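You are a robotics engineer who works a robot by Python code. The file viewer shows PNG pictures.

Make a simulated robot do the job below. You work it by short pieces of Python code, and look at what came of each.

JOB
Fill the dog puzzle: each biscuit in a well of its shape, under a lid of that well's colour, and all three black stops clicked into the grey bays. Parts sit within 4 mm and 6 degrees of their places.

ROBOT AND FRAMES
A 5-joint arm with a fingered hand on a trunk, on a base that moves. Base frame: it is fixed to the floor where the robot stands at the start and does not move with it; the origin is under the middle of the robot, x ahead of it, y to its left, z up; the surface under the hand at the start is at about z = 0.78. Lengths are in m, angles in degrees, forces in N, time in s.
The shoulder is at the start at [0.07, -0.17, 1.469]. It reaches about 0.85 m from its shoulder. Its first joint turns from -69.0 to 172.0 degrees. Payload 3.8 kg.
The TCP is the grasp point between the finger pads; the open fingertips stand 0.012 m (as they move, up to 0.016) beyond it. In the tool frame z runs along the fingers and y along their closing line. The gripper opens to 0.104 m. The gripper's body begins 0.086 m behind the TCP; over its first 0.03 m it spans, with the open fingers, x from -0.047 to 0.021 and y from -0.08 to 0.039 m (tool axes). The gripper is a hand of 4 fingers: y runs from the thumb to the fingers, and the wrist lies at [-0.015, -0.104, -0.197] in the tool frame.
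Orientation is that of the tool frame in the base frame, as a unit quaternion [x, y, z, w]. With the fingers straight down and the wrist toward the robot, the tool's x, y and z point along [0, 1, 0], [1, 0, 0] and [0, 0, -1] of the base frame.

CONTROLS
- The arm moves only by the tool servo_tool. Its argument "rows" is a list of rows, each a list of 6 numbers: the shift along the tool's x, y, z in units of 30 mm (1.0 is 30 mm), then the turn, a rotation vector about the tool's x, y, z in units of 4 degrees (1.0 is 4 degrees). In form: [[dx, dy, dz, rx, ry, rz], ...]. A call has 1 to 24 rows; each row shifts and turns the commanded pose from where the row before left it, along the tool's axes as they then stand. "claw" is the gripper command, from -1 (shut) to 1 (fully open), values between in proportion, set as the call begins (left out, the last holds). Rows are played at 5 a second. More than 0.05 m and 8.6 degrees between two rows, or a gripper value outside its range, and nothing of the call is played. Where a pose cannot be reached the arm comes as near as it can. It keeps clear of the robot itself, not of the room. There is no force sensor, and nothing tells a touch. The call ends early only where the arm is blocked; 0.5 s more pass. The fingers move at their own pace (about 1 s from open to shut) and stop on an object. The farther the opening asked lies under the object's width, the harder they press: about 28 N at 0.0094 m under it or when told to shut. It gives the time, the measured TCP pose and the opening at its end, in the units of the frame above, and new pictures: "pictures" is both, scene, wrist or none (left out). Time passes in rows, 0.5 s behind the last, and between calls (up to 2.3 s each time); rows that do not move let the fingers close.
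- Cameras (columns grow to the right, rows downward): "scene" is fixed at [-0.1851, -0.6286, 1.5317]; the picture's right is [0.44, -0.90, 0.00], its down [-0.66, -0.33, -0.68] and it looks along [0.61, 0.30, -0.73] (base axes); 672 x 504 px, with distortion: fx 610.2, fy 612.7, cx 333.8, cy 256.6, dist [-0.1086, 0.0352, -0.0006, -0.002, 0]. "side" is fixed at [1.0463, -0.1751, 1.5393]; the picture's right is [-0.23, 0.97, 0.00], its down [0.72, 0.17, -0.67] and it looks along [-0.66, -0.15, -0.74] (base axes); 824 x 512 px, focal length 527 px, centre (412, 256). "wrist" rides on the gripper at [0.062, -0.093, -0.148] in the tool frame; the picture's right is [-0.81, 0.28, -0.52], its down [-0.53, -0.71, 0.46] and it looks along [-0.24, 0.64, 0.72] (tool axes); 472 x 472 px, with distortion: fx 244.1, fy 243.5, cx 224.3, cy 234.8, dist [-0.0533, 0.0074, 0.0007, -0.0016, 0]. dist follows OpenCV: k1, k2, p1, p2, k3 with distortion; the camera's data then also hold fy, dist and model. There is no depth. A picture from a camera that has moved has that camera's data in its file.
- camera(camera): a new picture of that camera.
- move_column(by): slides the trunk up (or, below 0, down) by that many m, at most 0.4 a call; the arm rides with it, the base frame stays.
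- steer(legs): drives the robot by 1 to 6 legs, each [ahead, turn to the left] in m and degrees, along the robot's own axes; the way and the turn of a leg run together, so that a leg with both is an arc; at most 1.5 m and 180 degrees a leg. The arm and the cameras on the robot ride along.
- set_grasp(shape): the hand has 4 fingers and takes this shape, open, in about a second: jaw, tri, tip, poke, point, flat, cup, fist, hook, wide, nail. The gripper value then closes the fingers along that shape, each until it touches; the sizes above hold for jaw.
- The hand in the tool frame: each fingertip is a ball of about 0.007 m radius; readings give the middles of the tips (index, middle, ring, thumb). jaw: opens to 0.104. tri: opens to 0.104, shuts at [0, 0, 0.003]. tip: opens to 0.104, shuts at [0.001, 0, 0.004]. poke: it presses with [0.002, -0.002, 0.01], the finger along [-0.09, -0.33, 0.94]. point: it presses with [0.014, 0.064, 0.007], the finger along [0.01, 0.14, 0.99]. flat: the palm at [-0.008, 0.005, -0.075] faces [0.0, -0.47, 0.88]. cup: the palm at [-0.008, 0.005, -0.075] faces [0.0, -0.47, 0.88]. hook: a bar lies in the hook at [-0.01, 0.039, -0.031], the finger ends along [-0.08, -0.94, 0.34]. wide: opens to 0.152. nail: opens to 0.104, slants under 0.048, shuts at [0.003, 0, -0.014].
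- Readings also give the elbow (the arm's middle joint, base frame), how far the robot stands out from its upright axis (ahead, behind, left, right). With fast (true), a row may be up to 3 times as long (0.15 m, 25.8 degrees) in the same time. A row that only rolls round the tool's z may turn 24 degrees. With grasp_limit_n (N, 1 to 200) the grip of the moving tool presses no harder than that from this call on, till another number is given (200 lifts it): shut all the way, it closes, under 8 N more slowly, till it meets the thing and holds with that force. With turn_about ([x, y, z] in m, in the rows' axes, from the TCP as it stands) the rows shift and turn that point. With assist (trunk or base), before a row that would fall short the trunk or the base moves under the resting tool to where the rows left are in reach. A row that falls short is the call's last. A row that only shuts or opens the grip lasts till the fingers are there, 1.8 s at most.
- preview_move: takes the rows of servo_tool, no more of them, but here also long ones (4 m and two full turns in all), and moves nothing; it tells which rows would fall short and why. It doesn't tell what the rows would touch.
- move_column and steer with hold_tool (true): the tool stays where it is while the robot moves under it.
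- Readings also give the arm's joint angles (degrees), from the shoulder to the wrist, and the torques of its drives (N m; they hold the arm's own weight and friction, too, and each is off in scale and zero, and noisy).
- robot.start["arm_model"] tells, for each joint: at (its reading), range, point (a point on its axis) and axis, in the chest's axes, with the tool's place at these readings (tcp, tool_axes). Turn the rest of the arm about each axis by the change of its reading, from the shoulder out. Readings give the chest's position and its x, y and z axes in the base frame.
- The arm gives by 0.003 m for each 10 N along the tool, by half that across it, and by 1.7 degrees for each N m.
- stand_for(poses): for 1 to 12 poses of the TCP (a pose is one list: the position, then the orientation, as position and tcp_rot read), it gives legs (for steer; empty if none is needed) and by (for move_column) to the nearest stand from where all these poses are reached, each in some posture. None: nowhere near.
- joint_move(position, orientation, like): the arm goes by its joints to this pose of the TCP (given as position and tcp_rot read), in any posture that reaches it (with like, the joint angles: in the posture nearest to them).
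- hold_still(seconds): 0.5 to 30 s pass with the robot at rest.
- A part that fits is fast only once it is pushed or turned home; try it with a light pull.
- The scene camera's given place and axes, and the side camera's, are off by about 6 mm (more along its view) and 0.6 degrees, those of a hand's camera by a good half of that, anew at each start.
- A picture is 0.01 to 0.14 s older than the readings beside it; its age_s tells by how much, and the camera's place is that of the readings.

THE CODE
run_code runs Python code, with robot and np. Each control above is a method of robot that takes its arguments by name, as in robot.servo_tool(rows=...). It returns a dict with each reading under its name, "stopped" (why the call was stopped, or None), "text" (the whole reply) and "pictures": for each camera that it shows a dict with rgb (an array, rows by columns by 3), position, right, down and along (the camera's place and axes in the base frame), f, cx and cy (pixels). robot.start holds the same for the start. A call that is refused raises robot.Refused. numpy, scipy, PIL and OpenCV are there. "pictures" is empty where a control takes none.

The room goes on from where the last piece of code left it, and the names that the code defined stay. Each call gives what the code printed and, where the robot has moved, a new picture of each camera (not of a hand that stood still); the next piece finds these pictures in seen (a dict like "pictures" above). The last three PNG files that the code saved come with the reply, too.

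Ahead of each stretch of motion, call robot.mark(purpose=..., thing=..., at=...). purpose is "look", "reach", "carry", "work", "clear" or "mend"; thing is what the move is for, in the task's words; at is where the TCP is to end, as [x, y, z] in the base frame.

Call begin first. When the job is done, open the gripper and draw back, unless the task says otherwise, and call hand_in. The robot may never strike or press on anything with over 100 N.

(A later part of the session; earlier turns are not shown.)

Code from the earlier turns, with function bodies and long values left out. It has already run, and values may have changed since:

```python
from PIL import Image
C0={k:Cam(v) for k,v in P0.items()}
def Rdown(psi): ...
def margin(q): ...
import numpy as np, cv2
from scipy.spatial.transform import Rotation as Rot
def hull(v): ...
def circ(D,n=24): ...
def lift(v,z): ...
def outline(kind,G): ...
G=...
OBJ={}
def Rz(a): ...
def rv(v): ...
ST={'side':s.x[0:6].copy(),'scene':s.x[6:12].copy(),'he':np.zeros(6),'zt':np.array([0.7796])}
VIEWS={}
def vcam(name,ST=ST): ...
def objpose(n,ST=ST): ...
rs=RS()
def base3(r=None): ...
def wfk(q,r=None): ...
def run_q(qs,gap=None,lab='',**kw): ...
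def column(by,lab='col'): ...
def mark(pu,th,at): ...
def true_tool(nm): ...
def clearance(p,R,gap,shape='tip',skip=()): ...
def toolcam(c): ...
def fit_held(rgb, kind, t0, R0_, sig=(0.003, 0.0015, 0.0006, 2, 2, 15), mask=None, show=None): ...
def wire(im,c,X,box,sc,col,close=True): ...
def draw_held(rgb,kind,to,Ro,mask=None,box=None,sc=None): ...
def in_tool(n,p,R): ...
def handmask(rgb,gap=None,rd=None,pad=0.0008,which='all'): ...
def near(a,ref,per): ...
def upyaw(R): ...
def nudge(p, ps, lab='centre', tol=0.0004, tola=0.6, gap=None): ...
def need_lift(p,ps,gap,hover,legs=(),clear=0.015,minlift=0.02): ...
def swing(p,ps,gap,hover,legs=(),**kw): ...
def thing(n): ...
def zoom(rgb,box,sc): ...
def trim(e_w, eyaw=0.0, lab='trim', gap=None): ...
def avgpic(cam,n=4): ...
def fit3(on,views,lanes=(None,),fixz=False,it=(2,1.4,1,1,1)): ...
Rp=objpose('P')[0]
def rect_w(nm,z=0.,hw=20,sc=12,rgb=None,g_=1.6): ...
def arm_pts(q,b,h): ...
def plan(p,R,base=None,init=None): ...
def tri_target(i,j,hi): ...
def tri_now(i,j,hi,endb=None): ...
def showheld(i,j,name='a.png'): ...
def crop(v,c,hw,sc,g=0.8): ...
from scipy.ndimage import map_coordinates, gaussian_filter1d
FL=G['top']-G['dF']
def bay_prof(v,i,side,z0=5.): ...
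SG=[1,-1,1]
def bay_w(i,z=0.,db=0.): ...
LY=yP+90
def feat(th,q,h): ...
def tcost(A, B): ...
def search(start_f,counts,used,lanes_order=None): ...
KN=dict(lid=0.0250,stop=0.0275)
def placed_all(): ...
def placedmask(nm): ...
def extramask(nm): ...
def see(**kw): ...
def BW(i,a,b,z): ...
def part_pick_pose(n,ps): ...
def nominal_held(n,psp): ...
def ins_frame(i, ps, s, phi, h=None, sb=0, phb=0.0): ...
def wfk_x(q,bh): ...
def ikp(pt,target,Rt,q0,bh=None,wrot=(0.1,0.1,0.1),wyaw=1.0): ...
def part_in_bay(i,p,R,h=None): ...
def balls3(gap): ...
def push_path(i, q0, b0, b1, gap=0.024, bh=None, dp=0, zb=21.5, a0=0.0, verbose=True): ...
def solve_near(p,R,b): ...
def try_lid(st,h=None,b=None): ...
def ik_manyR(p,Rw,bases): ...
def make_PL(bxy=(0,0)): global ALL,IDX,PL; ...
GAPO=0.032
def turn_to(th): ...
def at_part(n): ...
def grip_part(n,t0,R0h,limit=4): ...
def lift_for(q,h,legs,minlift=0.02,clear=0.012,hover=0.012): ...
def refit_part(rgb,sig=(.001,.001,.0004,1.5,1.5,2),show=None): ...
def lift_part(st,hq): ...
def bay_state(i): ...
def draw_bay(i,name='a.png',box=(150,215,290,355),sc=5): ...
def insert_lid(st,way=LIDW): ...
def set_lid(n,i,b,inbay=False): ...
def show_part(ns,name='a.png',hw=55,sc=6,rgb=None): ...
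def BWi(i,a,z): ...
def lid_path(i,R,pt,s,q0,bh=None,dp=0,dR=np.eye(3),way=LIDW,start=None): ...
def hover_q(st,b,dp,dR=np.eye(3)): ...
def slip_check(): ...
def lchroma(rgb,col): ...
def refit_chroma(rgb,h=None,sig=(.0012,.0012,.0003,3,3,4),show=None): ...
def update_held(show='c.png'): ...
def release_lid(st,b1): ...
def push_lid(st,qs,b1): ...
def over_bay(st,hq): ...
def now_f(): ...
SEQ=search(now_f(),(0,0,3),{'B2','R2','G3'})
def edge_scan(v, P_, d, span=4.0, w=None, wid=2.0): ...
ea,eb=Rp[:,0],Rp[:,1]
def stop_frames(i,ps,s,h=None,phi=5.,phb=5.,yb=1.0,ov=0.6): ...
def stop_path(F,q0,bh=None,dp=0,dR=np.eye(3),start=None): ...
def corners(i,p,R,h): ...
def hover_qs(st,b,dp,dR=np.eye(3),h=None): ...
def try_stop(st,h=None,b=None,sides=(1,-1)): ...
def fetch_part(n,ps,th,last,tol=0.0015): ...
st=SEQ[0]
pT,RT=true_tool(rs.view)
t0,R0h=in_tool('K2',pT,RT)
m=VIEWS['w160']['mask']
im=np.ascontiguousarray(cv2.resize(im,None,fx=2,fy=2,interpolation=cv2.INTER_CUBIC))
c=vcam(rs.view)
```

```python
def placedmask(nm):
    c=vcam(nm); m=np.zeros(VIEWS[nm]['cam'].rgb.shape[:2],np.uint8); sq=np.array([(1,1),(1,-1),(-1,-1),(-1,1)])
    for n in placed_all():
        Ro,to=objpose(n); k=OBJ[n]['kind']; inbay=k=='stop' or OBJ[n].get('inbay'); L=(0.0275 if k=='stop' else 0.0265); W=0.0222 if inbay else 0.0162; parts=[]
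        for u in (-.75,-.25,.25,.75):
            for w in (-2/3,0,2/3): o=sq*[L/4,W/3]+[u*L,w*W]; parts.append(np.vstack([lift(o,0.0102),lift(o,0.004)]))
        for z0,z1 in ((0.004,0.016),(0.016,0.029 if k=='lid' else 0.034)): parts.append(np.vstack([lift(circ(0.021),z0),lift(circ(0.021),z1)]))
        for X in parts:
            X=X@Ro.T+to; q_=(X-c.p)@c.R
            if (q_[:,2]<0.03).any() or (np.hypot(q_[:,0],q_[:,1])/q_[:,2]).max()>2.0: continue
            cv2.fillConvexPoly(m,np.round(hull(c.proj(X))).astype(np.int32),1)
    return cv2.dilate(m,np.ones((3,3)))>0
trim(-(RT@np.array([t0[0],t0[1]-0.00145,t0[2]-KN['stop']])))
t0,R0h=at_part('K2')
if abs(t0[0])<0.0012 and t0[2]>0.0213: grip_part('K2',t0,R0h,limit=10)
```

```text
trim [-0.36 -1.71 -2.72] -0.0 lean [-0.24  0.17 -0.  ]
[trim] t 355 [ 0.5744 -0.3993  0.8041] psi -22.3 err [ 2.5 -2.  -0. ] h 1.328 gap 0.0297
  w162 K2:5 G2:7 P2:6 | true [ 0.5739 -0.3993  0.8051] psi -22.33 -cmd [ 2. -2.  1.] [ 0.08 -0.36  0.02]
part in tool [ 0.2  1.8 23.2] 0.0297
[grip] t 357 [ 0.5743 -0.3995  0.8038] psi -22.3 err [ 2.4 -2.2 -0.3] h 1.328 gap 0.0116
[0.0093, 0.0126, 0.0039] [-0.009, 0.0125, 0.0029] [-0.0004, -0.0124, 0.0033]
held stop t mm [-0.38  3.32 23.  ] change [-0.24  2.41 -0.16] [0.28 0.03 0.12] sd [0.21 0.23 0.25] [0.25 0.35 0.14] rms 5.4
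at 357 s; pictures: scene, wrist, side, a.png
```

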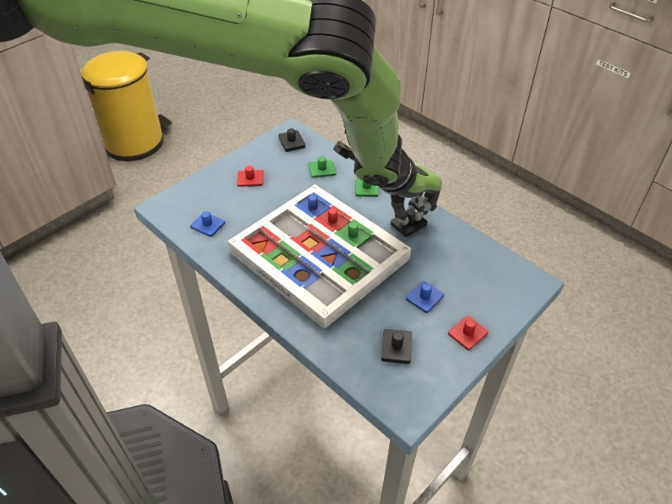

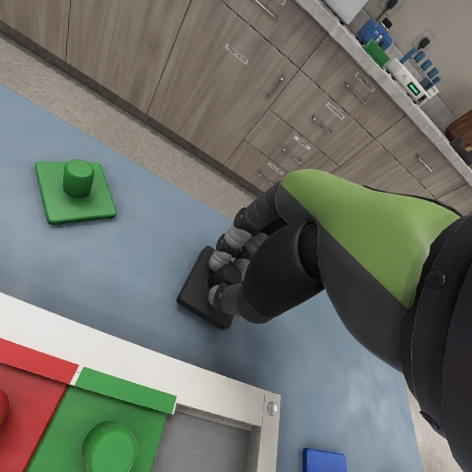

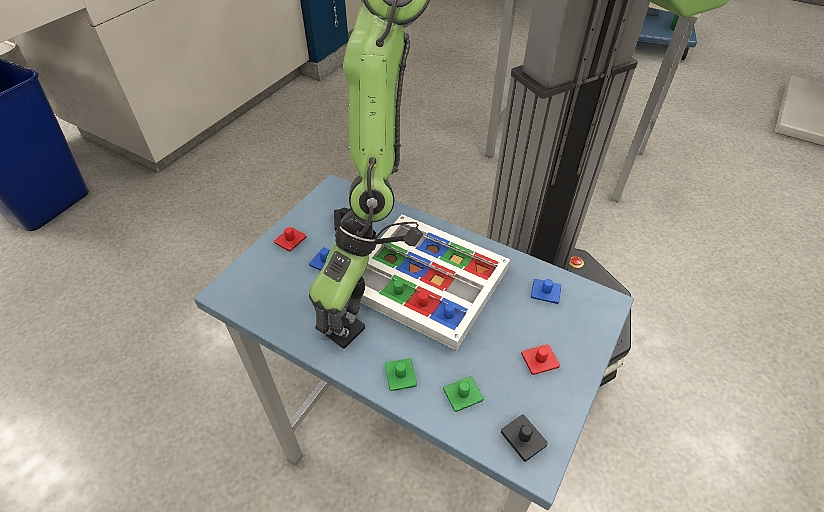

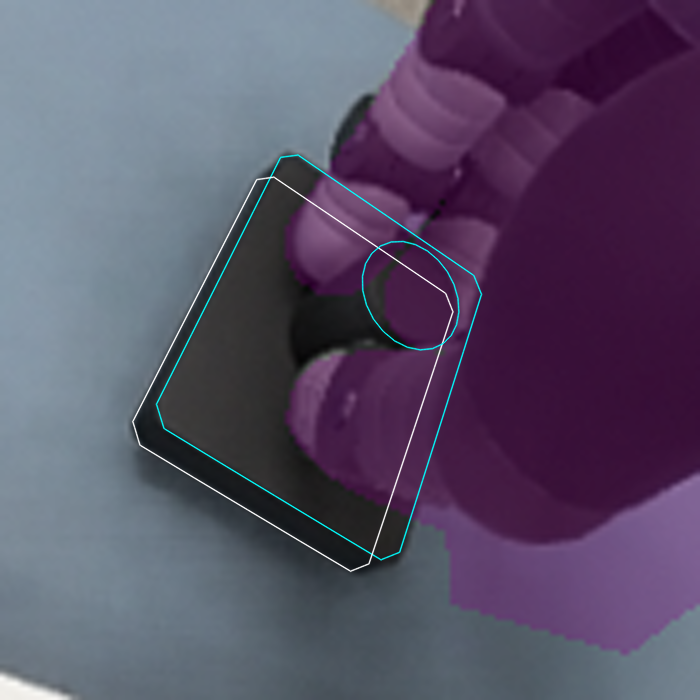

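```python
try_stop(st,rs.held,base3(),sides=(st['s'],))
ok=lift_part(st,hover_qs); print(ok)
if ok: over_bay(st,hover_qs)
```

```text
side -1 h 1.338 margin 3.9
    [ 5.1 -4.8 -1. ] [[23.9, 27.7, 24.7], [23.2, -26.6, 19.8], [-19.3, 28.7, 21.1], [-20.1, -25.7, 16.2]]
    [ 4.5 -6.4 -0.9] [[23.7, 27.8, 17.0], [23.0, -26.5, 12.7], [-19.5, 28.7, 12.2], [-20.1, -25.6, 7.9]]
    [ 4.5 -6.2 -0.9] [[21.1, 25.2, 16.6], [20.4, -29.1, 12.3], [-22.1, 26.1, 11.9], [-22.7, -28.2, 7.6]]
    [ 0.6 -5.  -0.6] [[21.1, 26.0, 11.6], [20.5, -28.5, 11.0], [-22.2, 26.5, 7.8], [-22.7, -28.1, 7.2]]
    [ 0.2 -5.2  0. ] [[20.3, 26.8, 10.8], [20.3, -27.8, 10.5], [-22.9, 26.8, 6.8], [-22.9, -27.7, 6.6]]
    [-0.3 -6.2  0. ] [[20.9, 27.1, 6.4], [20.9, -27.4, 6.7], [-22.3, 27.1, 1.7], [-22.3, -27.4, 2.0]]
[col] t 358 [ 0.5741 -0.3993  0.8564] psi -22.4 err [ 2.2 -2.  -1.7] h 1.382 gap 0.0116
held stop t mm [-0.19  2.36 21.89] change [ 0.72 -0.28 -1.2 ] [ 1.9  -0.94  4.36] sd [0.2  0.17 0.22] [0.25 0.35 0.1 ] rms 5.7
True
[swing] t 362 [ 0.471  -0.3844  0.8989] psi 79.0 err [ 2.7 -1.7 -0.9] h 1.382 gap 0.0116
  w163 R1:6 B1:5 B3:8 P0:6 P1:7 P2:8 | true [ 0.47   -0.3846  0.8991] psi 78.56 -cmd [ 1.7 -1.9 -0.7] [-0.06 -0.04 -0.41]
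off [-0.6  1.7 -1.7] trunk off nominal 2.4
[col] t 363 [ 0.4706 -0.384   0.8423] psi 78.8 err [ 2.3 -1.3  0.5] h 1.324 gap 0.0116
  w164 R1:8 P0:7 P1:8 P2:9 | true [ 0.4707 -0.3842  0.8416] psi 78.69 -cmd [ 2.3 -1.5 -0.1] [ 0.   -0.17 -0.29]
part in bay (across, along, up) [ 1.35  3.06 20.98] rot [ 5.1  -5.12 -1.29]
at 364 s; pictures: scene, wrist, side, b.png, a.png
```

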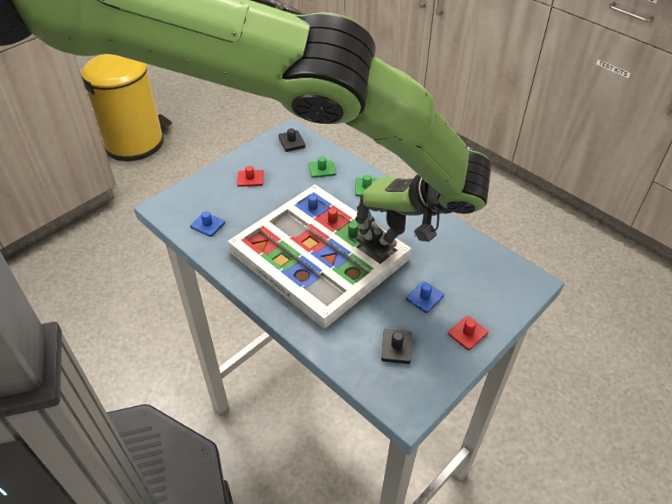

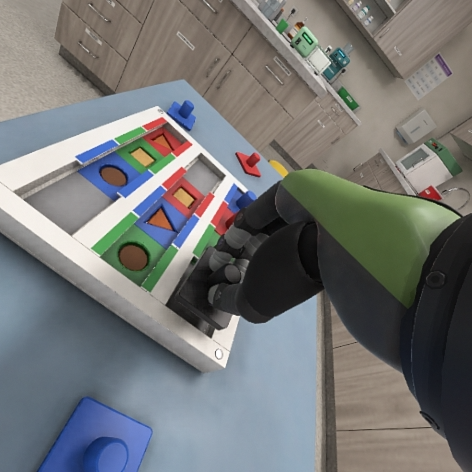

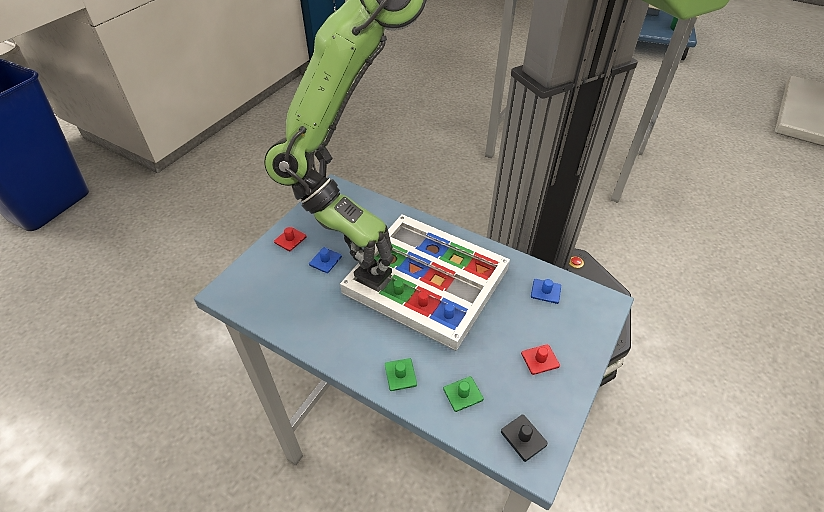

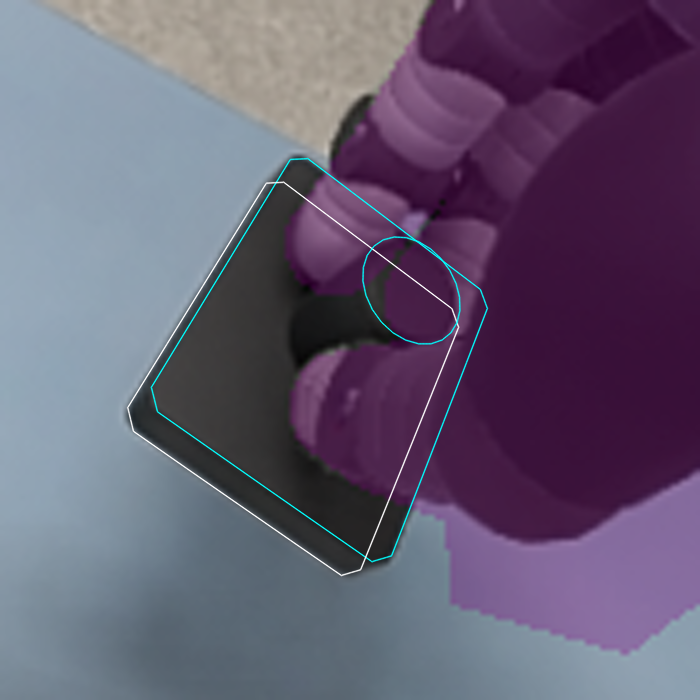

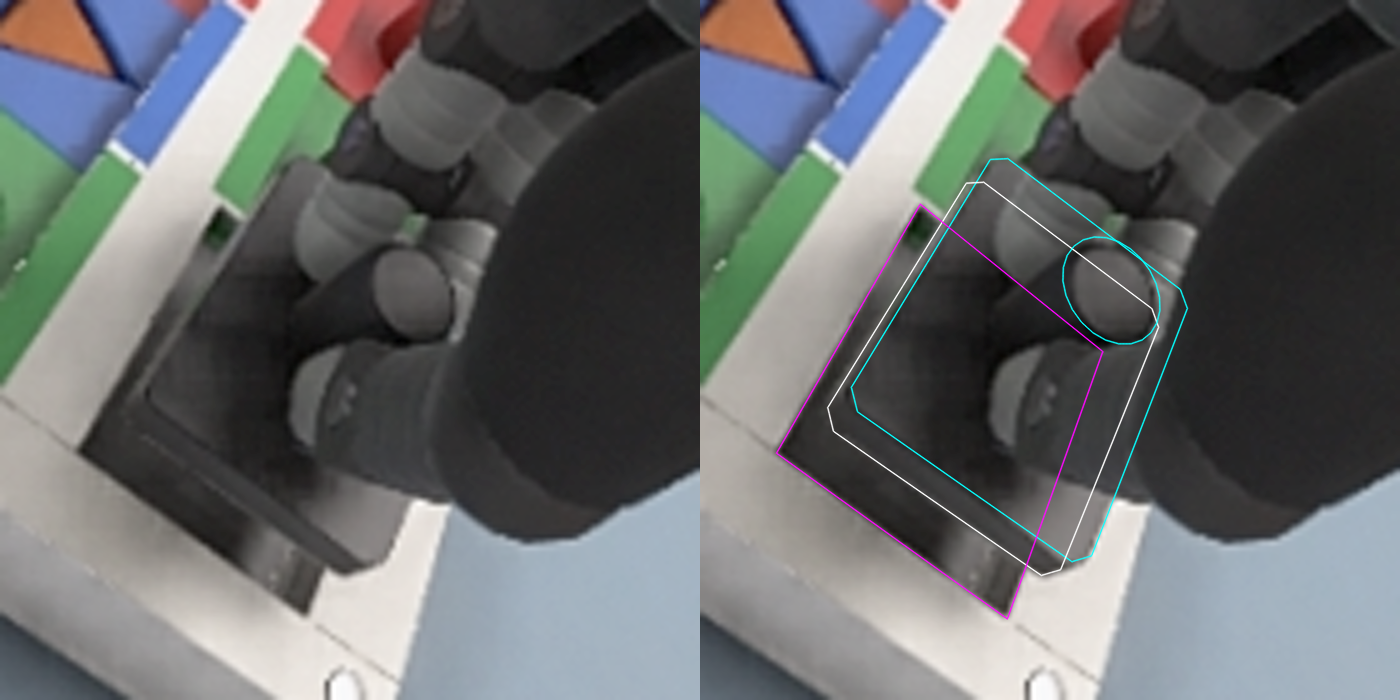

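```python
def ray_shift(h,dz):
    c=toolcam(C0['wrist']); d=h['t']-c.p; h['t']=h['t']+d/d[2]*dz
def cmp_held(name='a.png',bx=(168,238,252,336),sc=8):
    h=rs.held; A=avgpic('wrist'); f=lambda x:np.uint8(np.clip(np.log(x.astype(float)+4)-2.6,0,3)/2.6*255).clip(0,255) if False else np.uint8(np.clip((np.log(x.astype(float)+4)-2.8)/2.6,0,1)*255)
    Image.fromarray(np.hstack([draw_held(f(x),h['kind'],h['t'],h['R'],box=bx,sc=sc) for x in (rs.rgb_l,A)])).save(name)
for k in range(2): ta,Ra=fit_held(rs.rgb_l,'stop',rs.held['t'],rs.held['R'],(.002,.002,.0001,3,3,3))
h_=dict(rs.held); ray_shift(h_,0.0006); ta,Ra=fit_held(rs.rgb_l,'stop',h_['t'],h_['R'],(.002,.002,.00005,3,3,3))
rs.held['t'],rs.held['R']=ta,Ra; cmp_held(); bay_state(2); print(rs.r['fingertips'])
```

```text
held stop t mm [-0.15  2.32 21.82] change [ 0.08 -0.02 -0.07] [ 0.07 -0.14  0.04] sd [0.2  0.18 0.09] [0.24 0.37 0.1 ] rms 5.7
held stop t mm [-0.15  2.32 21.82] change [ 0.08 -0.02 -0.07] [ 0.07 -0.14  0.04] sd [0.2  0.18 0.09] [0.24 0.37 0.1 ] rms 5.7
held stop t mm [-0.29  2.58 22.46] change [ 0.19 -0.16 -0.03] [-0.11 -0.2  -0.02] sd [0.21 0.18 0.05] [0.28 0.39 0.11] rms 5.8
part in bay (across, along, up) [ 1.47  3.37 20.45] rot [ 5.23 -5.31 -1.28]
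[[0.0093, 0.0126, 0.0039], [-0.009, 0.0125, 0.0029], [-0.0263, -0.0042, -0.0653], [-0.0007, -0.011, 0.0041]]
at 364 s; pictures: a.png
```

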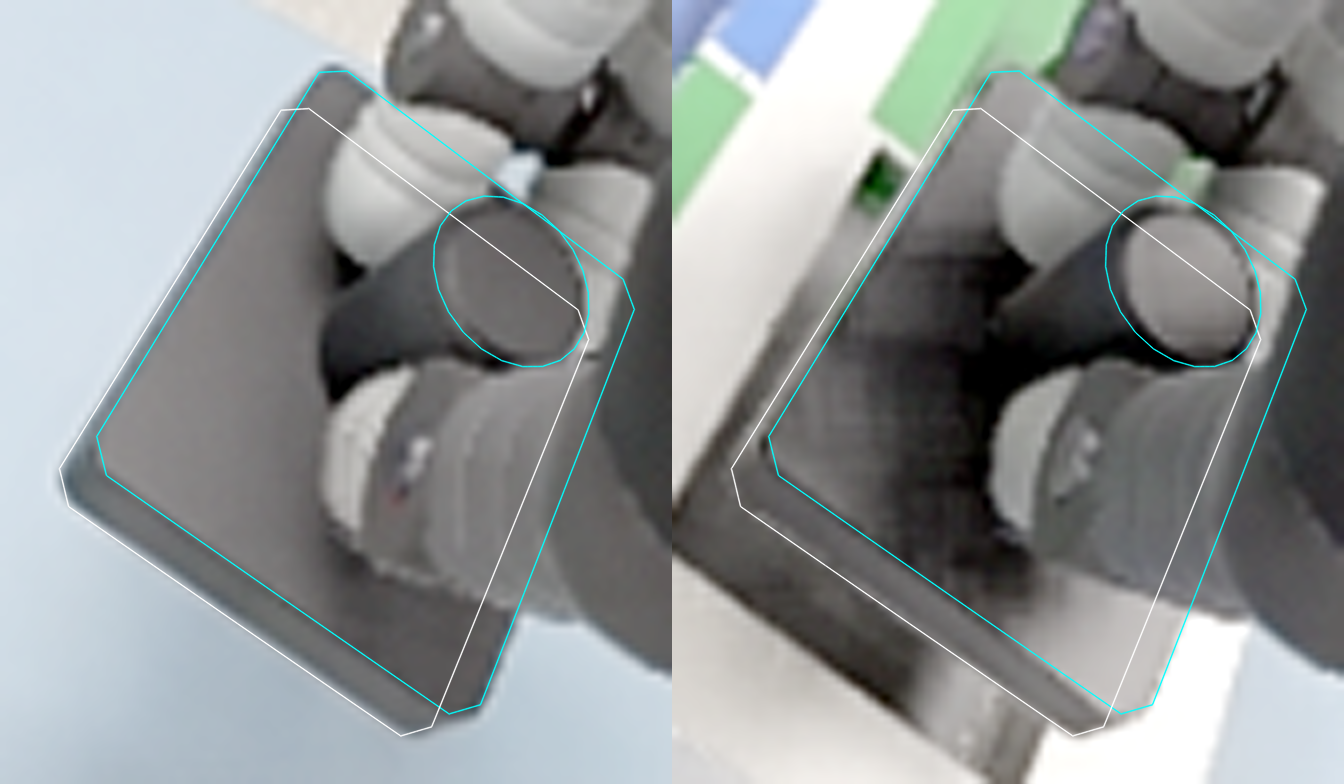

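```python
def insert_stop(st):
    i=st['lane']; F=stop_frames(i,st['ps'],st['s']); pT,RT=true_tool(rs.view)
    qs=stop_path(F,rs.q.copy(),None,rs.dp,rs.dR,start=(pT+RT@F[0][2],RT))
    for k in (4,7,10,15): p_,R_=wfk(qs[k]); print(np.round(part_in_bay(i,p_+rs.dp,rs.dR@R_)[1],1),np.round(corners(i,p_+rs.dp,rs.dR@R_,rs.held),1).tolist())
    m=min(margin(q) for q in qs); print('margin %.1f'%m); assert m>1
    run_q(qs,lab='insert'); see(); bay_state(i); print(np.round(corners(i,*true_tool(rs.view),rs.held),1).tolist()); draw_bay(i); cmp_held('b.png'); print(rs.r['fingertips'],rs.r['joint torques'])
print(rs.r['joint torques']); insert_stop(st)
```

```text
[-4.67, 6.35, 0.73, -1.41, 0.08, 0.57, 0.07]
[ 4.1 -7.  -0.9] [[23.5, 28.0, 17.1], [22.9, -26.4, 13.1], [-19.5, 28.9, 11.8], [-20.1, -25.5, 7.8]]
[ 4.2 -6.9 -0.9] [[21.0, 25.4, 16.7], [20.4, -29.0, 12.7], [-22.1, 26.3, 11.5], [-22.7, -28.1, 7.5]]
[ 0.4 -5.5 -0.6] [[21.0, 26.1, 11.7], [20.5, -28.4, 11.3], [-22.2, 26.6, 7.6], [-22.7, -27.9, 7.1]]
[-0.6 -6.6  0. ] [[20.8, 27.2, 6.4], [20.8, -27.3, 6.9], [-22.3, 27.2, 1.4], [-22.4, -27.3, 1.9]]
margin 2.3
[insert] t 367 [ 0.469  -0.384   0.8262] psi 79.9 err [ 3.6 -0.9  0.3] h 1.324 gap 0.0117
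  w165 R1:7 B3:8 P0:7 P1:8 | true [ 0.4683 -0.3849  0.8264] psi 79.83 -cmd [ 2.9 -1.9  0.5] [-0.08 -0.06 -0.14]
part in bay (across, along, up) [-0.2  -0.35  4.74] rot [-0.67 -6.53  0.17]
[[21.3, 27.0, 6.9], [21.4, -27.5, 7.5], [-21.8, 26.8, 2.0], [-21.7, -27.7, 2.6]]
[[0.0093, 0.0126, 0.0039], [-0.009, 0.0125, 0.0029], [-0.0263, -0.0042, -0.0653], [-0.0007, -0.011, 0.0041]] [-5.98, 5.02, 0.81, -0.97, 0.06, 0.64, 0.06]
at 367 s; pictures: scene, wrist, side, a.png, b.png
```

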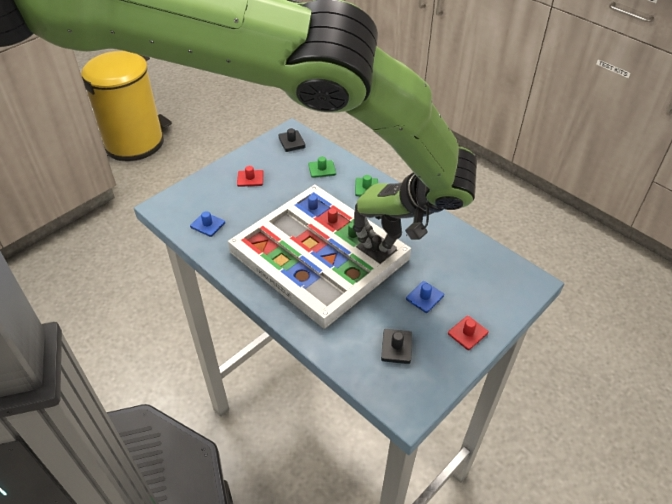

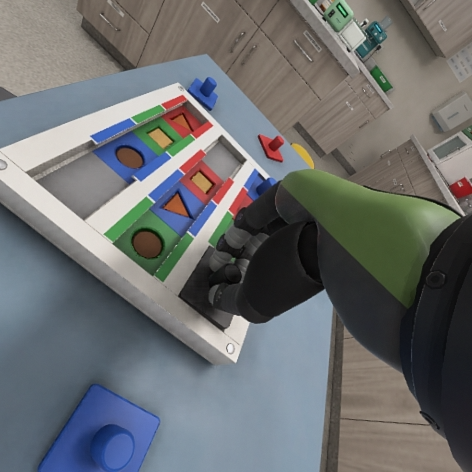

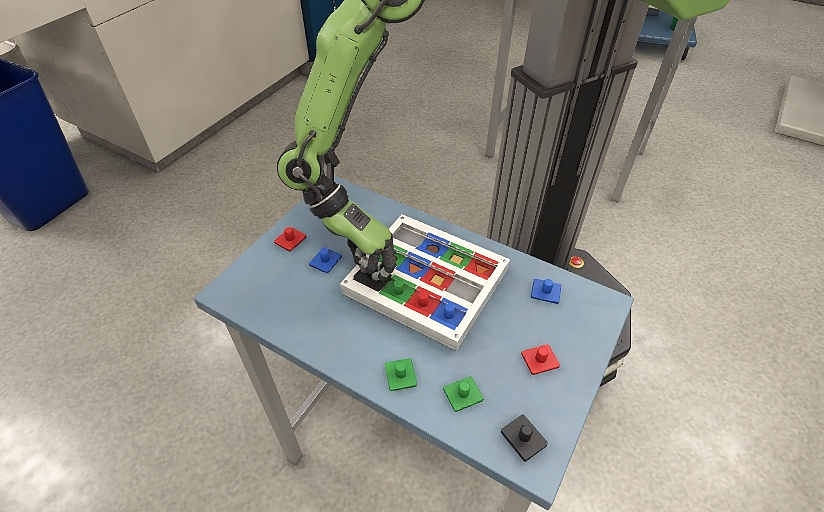

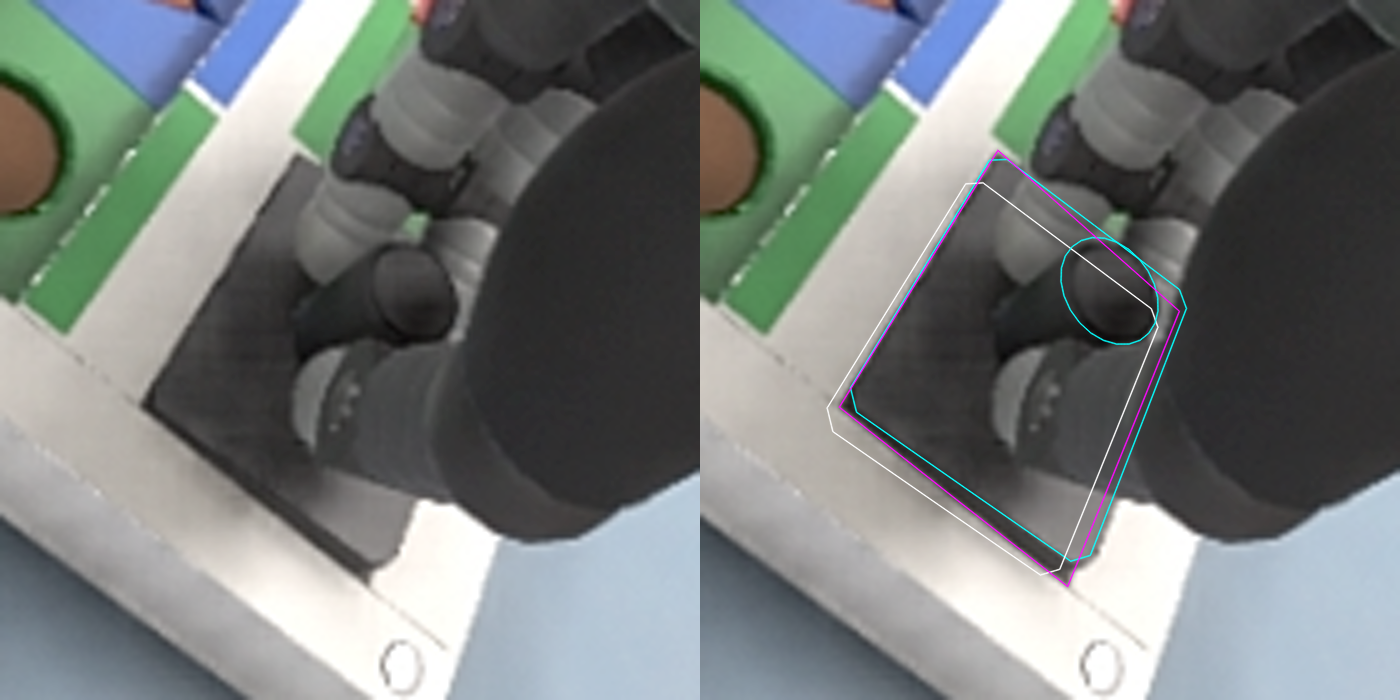

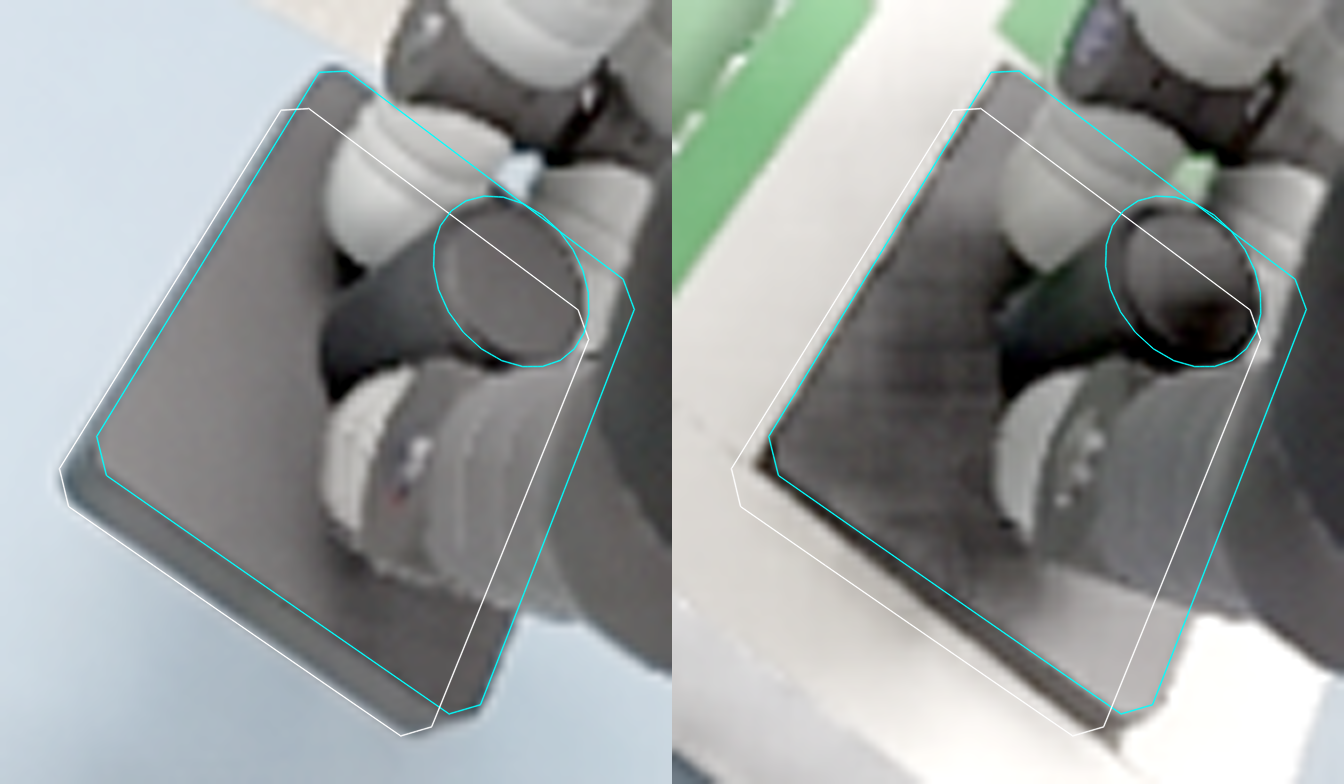

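```python
def stop_fit(i,n,rgb=None,show='a.png'):
    # seated pose drawn over the picture
    ST[n]=np.r_[bay_w(i)[:2],np.radians(LY)]; OBJ[n]['dz']=FL; A=avgpic('wrist') if rgb is None else rgb; bx=np.array((168,238,252,336)); sc=8
    im0=np.uint8(np.clip((np.log(A.astype(float)+4)-2.8)/2.6,0,1)*255); im0=np.ascontiguousarray(zoom(im0,tuple(bx),sc)); im=im0.copy(); Ro,to=objpose(n); o,t=outline('stop',G); c=vcam(rs.view)
    wire(im,c,lift(o,t)@Ro.T+to,bx,sc,(0,255,255)); wire(im,c,lift(circ(G['kD']-0.002),G['stH'])@Ro.T+to,bx,sc,(255,255,0)); wire(im,c,lift(circ(G['kD']),t)@Ro.T+to,bx,sc,(255,255,0))
    Image.fromarray(np.hstack([im0,im])).save(show)
def press_state(i):
    see(); pT,RT=true_tool(rs.view); d=(rs.dp-rs.dpf)*1000
    print('tcp over floor %.2f'%((pT[2]-bay_w(i)[2])*1000),'arm gave (a,b,z)',np.round(Rp.T@d,1),'-> about %.0f N'%(d[2]/0.3),rs.r['joint torques'],np.round(np.array(rs.r['fingertips'])[[0,1,3]]*1000,1).tolist()); bay_state(i)
rs.dpf=rs.dp.copy(); i=st['lane']; n=st['n']
mark('work',thing(n),bay_w(i,0.0215)); column(-0.007); press_state(i); stop_fit(i,n)
```

```text
[col] t 368 [ 0.47   -0.3847  0.8211] psi 80.1 err [ 4.4 -1.8  2.2] h 1.317 gap 0.0125
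  w166 R1:7 B3:7 P0:6 P1:7 | true [ 0.4698 -0.3848  0.8212] psi 79.90 -cmd [ 4.3 -1.8  2.3] [-0.18 -0.12 -0.1 ]
tcp over floor 21.82 arm gave (a,b,z) [1.3 0.4 1.8] -> about 6 N [-6.92, 2.47, 0.4, -1.03, 0.08, 0.13, 0.12] [[8.7, 12.8, 3.0], [-9.2, 14.2, 2.3], [0.1, -11.4, 2.1]]
part in bay (across, along, up) [ 1.28  0.26 -0.46] rot [-0.73 -6.62  0.23]
at 368 s; pictures: scene, wrist, side, a.png
```

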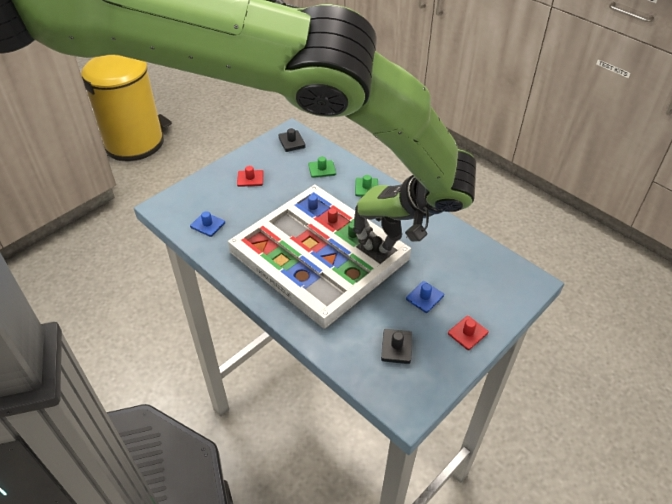

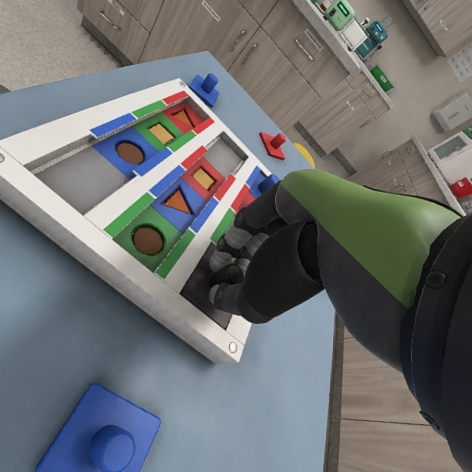

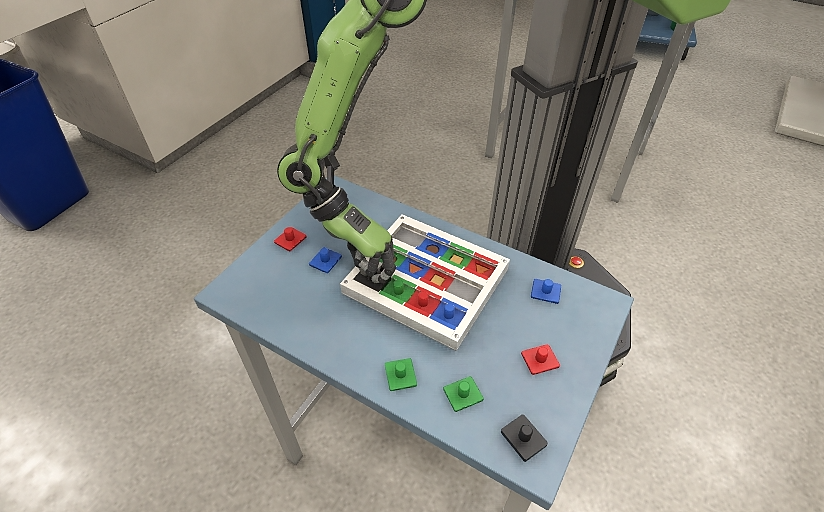

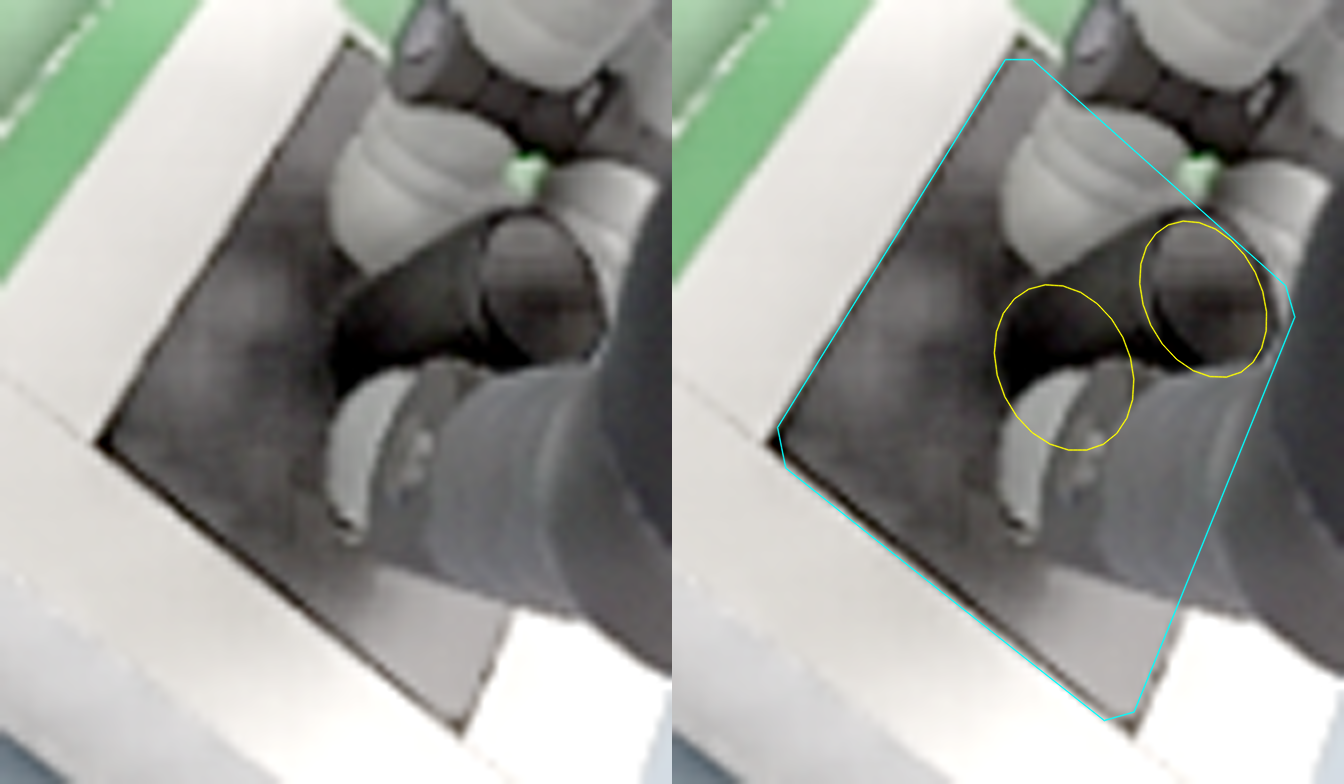

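```python
rgbP1=avgpic('wrist'); vP1=rs.view
column(-0.005); press_state(i); stop_fit(i,n)
```

```text
[col] t 369 [ 0.47   -0.3847  0.8208] psi 80.2 err [ 4.6 -1.6  6.9] h 1.312 gap 0.013
  w167 R1:7 B3:8 P0:7 P1:8 | true [ 0.47   -0.3845  0.8208] psi 79.95 -cmd [ 4.6 -1.5  6.9] [ 0.1   0.23 -0.03]
tcp over floor 21.42 arm gave (a,b,z) [1.5 0.8 6.4] -> about 21 N [-6.41, -0.13, 0.42, -0.06, 0.06, -1.19, -0.21] [[10.1, 12.4, 2.8], [-9.2, 14.2, 2.3], [0.6, -11.3, 1.3]]
part in bay (across, along, up) [ 1.16  0.59 -0.88] rot [-0.58 -6.2   0.29]
at 369 s; pictures: scene, wrist, side, a.png
```

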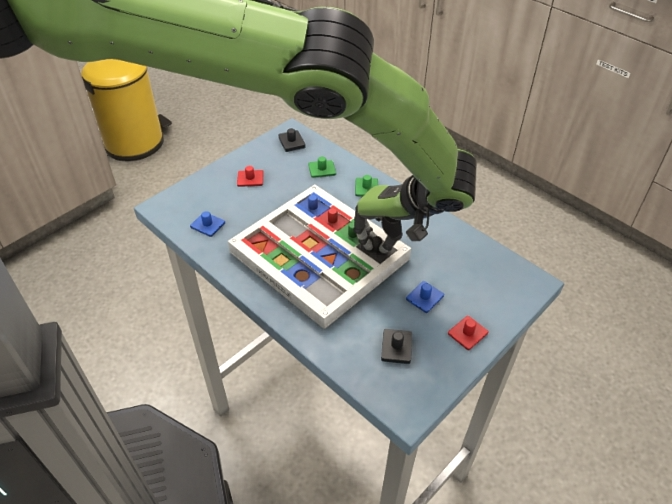

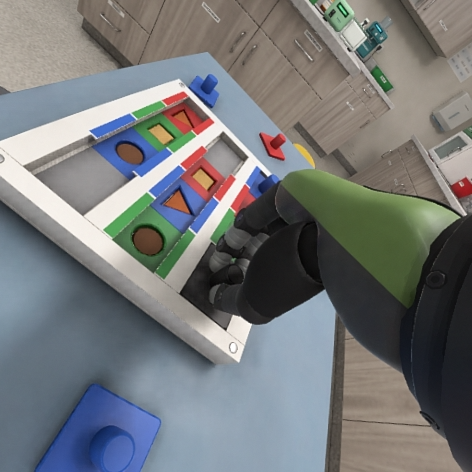

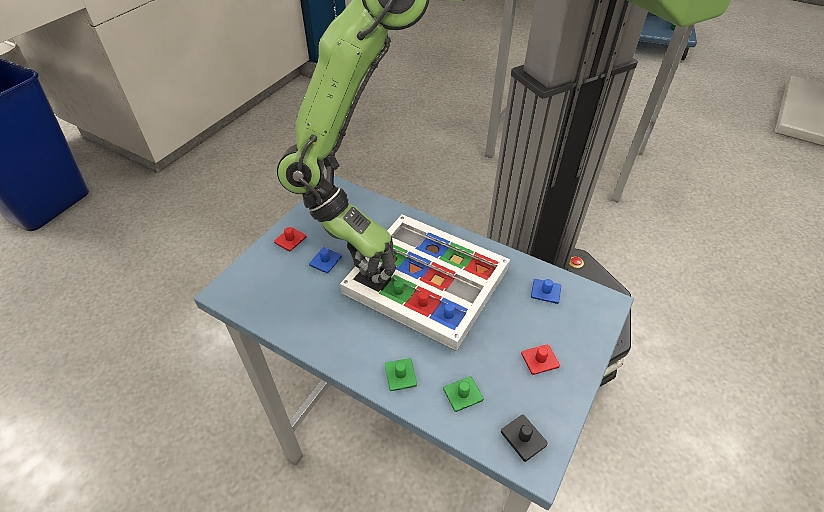

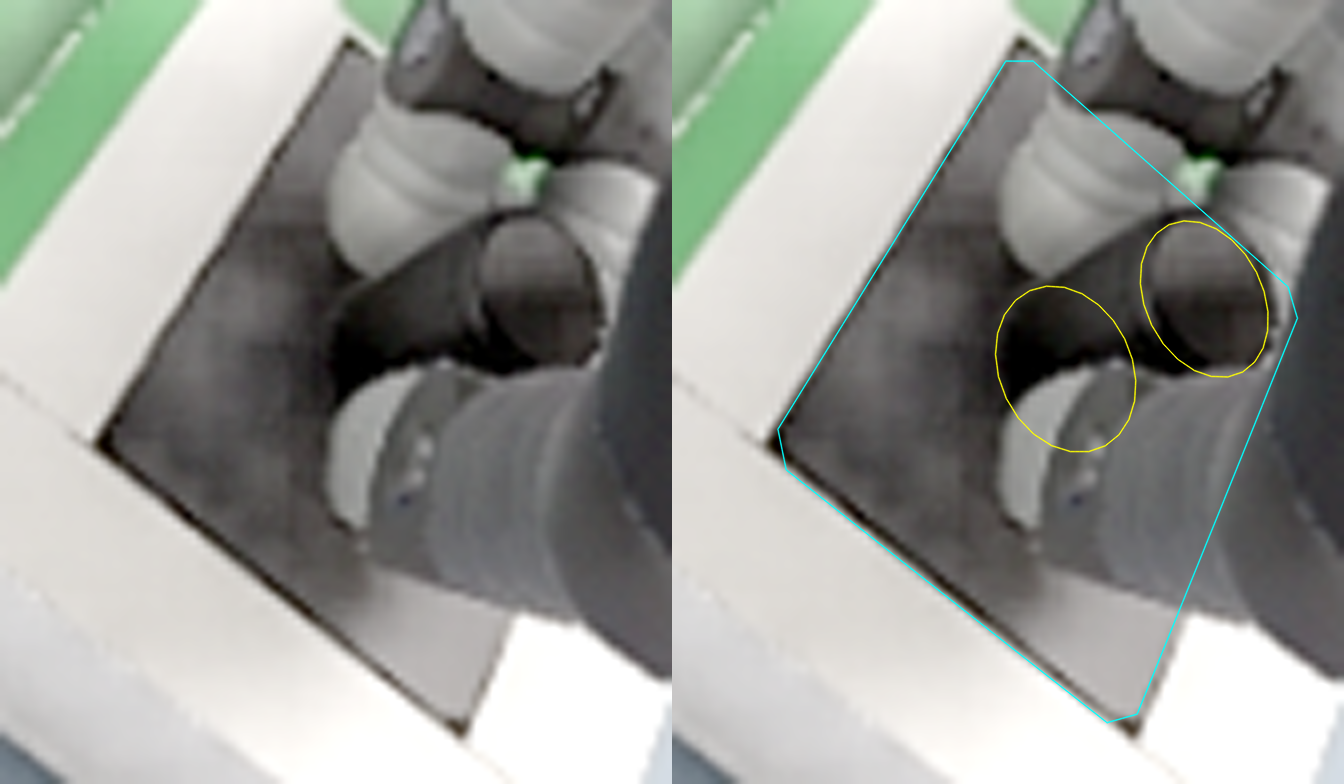

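```python
rgbP2=avgpic('wrist'); vP2=rs.view
column(-0.004); press_state(i); stop_fit(i,n); rgbP3=avgpic('wrist'); vP3=rs.view
wp=bay_w(i)
lg=lambda A:np.uint8(np.clip((np.log(A.astype(float)+4)-2.8)/2.8,0,1)*255)
Image.fromarray(np.hstack([rect_w(v,z=10.2,hw=34,sc=7,rgb=lg(A),g_=1.05) for v,A in ((vP1,rgbP1),(vP2,rgbP2),(vP3,rgbP3))])).save('b.png')
Image.fromarray(np.hstack([rect_w(v,z=30.66,hw=15,sc=15,rgb=lg(A),g_=1.6) for v,A in ((vP1,rgbP1),(vP2,rgbP2),(vP3,rgbP3))])).save('c.png')
```

```text
[col] t 370 [ 0.4701 -0.3842  0.8207] psi 80.1 err [ 4.7 -1.2 10.8] h 1.308 gap 0.0133
  w168 R1:7 B3:7 P0:6 P1:8 | true [ 0.47   -0.3843  0.8206] psi 79.97 -cmd [ 4.6 -1.3 10.7] [ 0.1   0.37 -0.  ]
tcp over floor 21.28 arm gave (a,b,z) [ 1.4  1.1 10.3] -> about 34 N [-6.66, -1.5, 0.69, 0.81, 0.08, -2.51, -0.5] [[10.1, 12.4, 2.8], [-8.3, 12.6, 3.0], [-0.7, -11.3, 2.2]]
part in bay (across, along, up) [ 1.07  0.84 -1.01] rot [-0.61 -6.06  0.31]
at 370 s; pictures: scene, wrist, side, a.png, b.png, c.png
```

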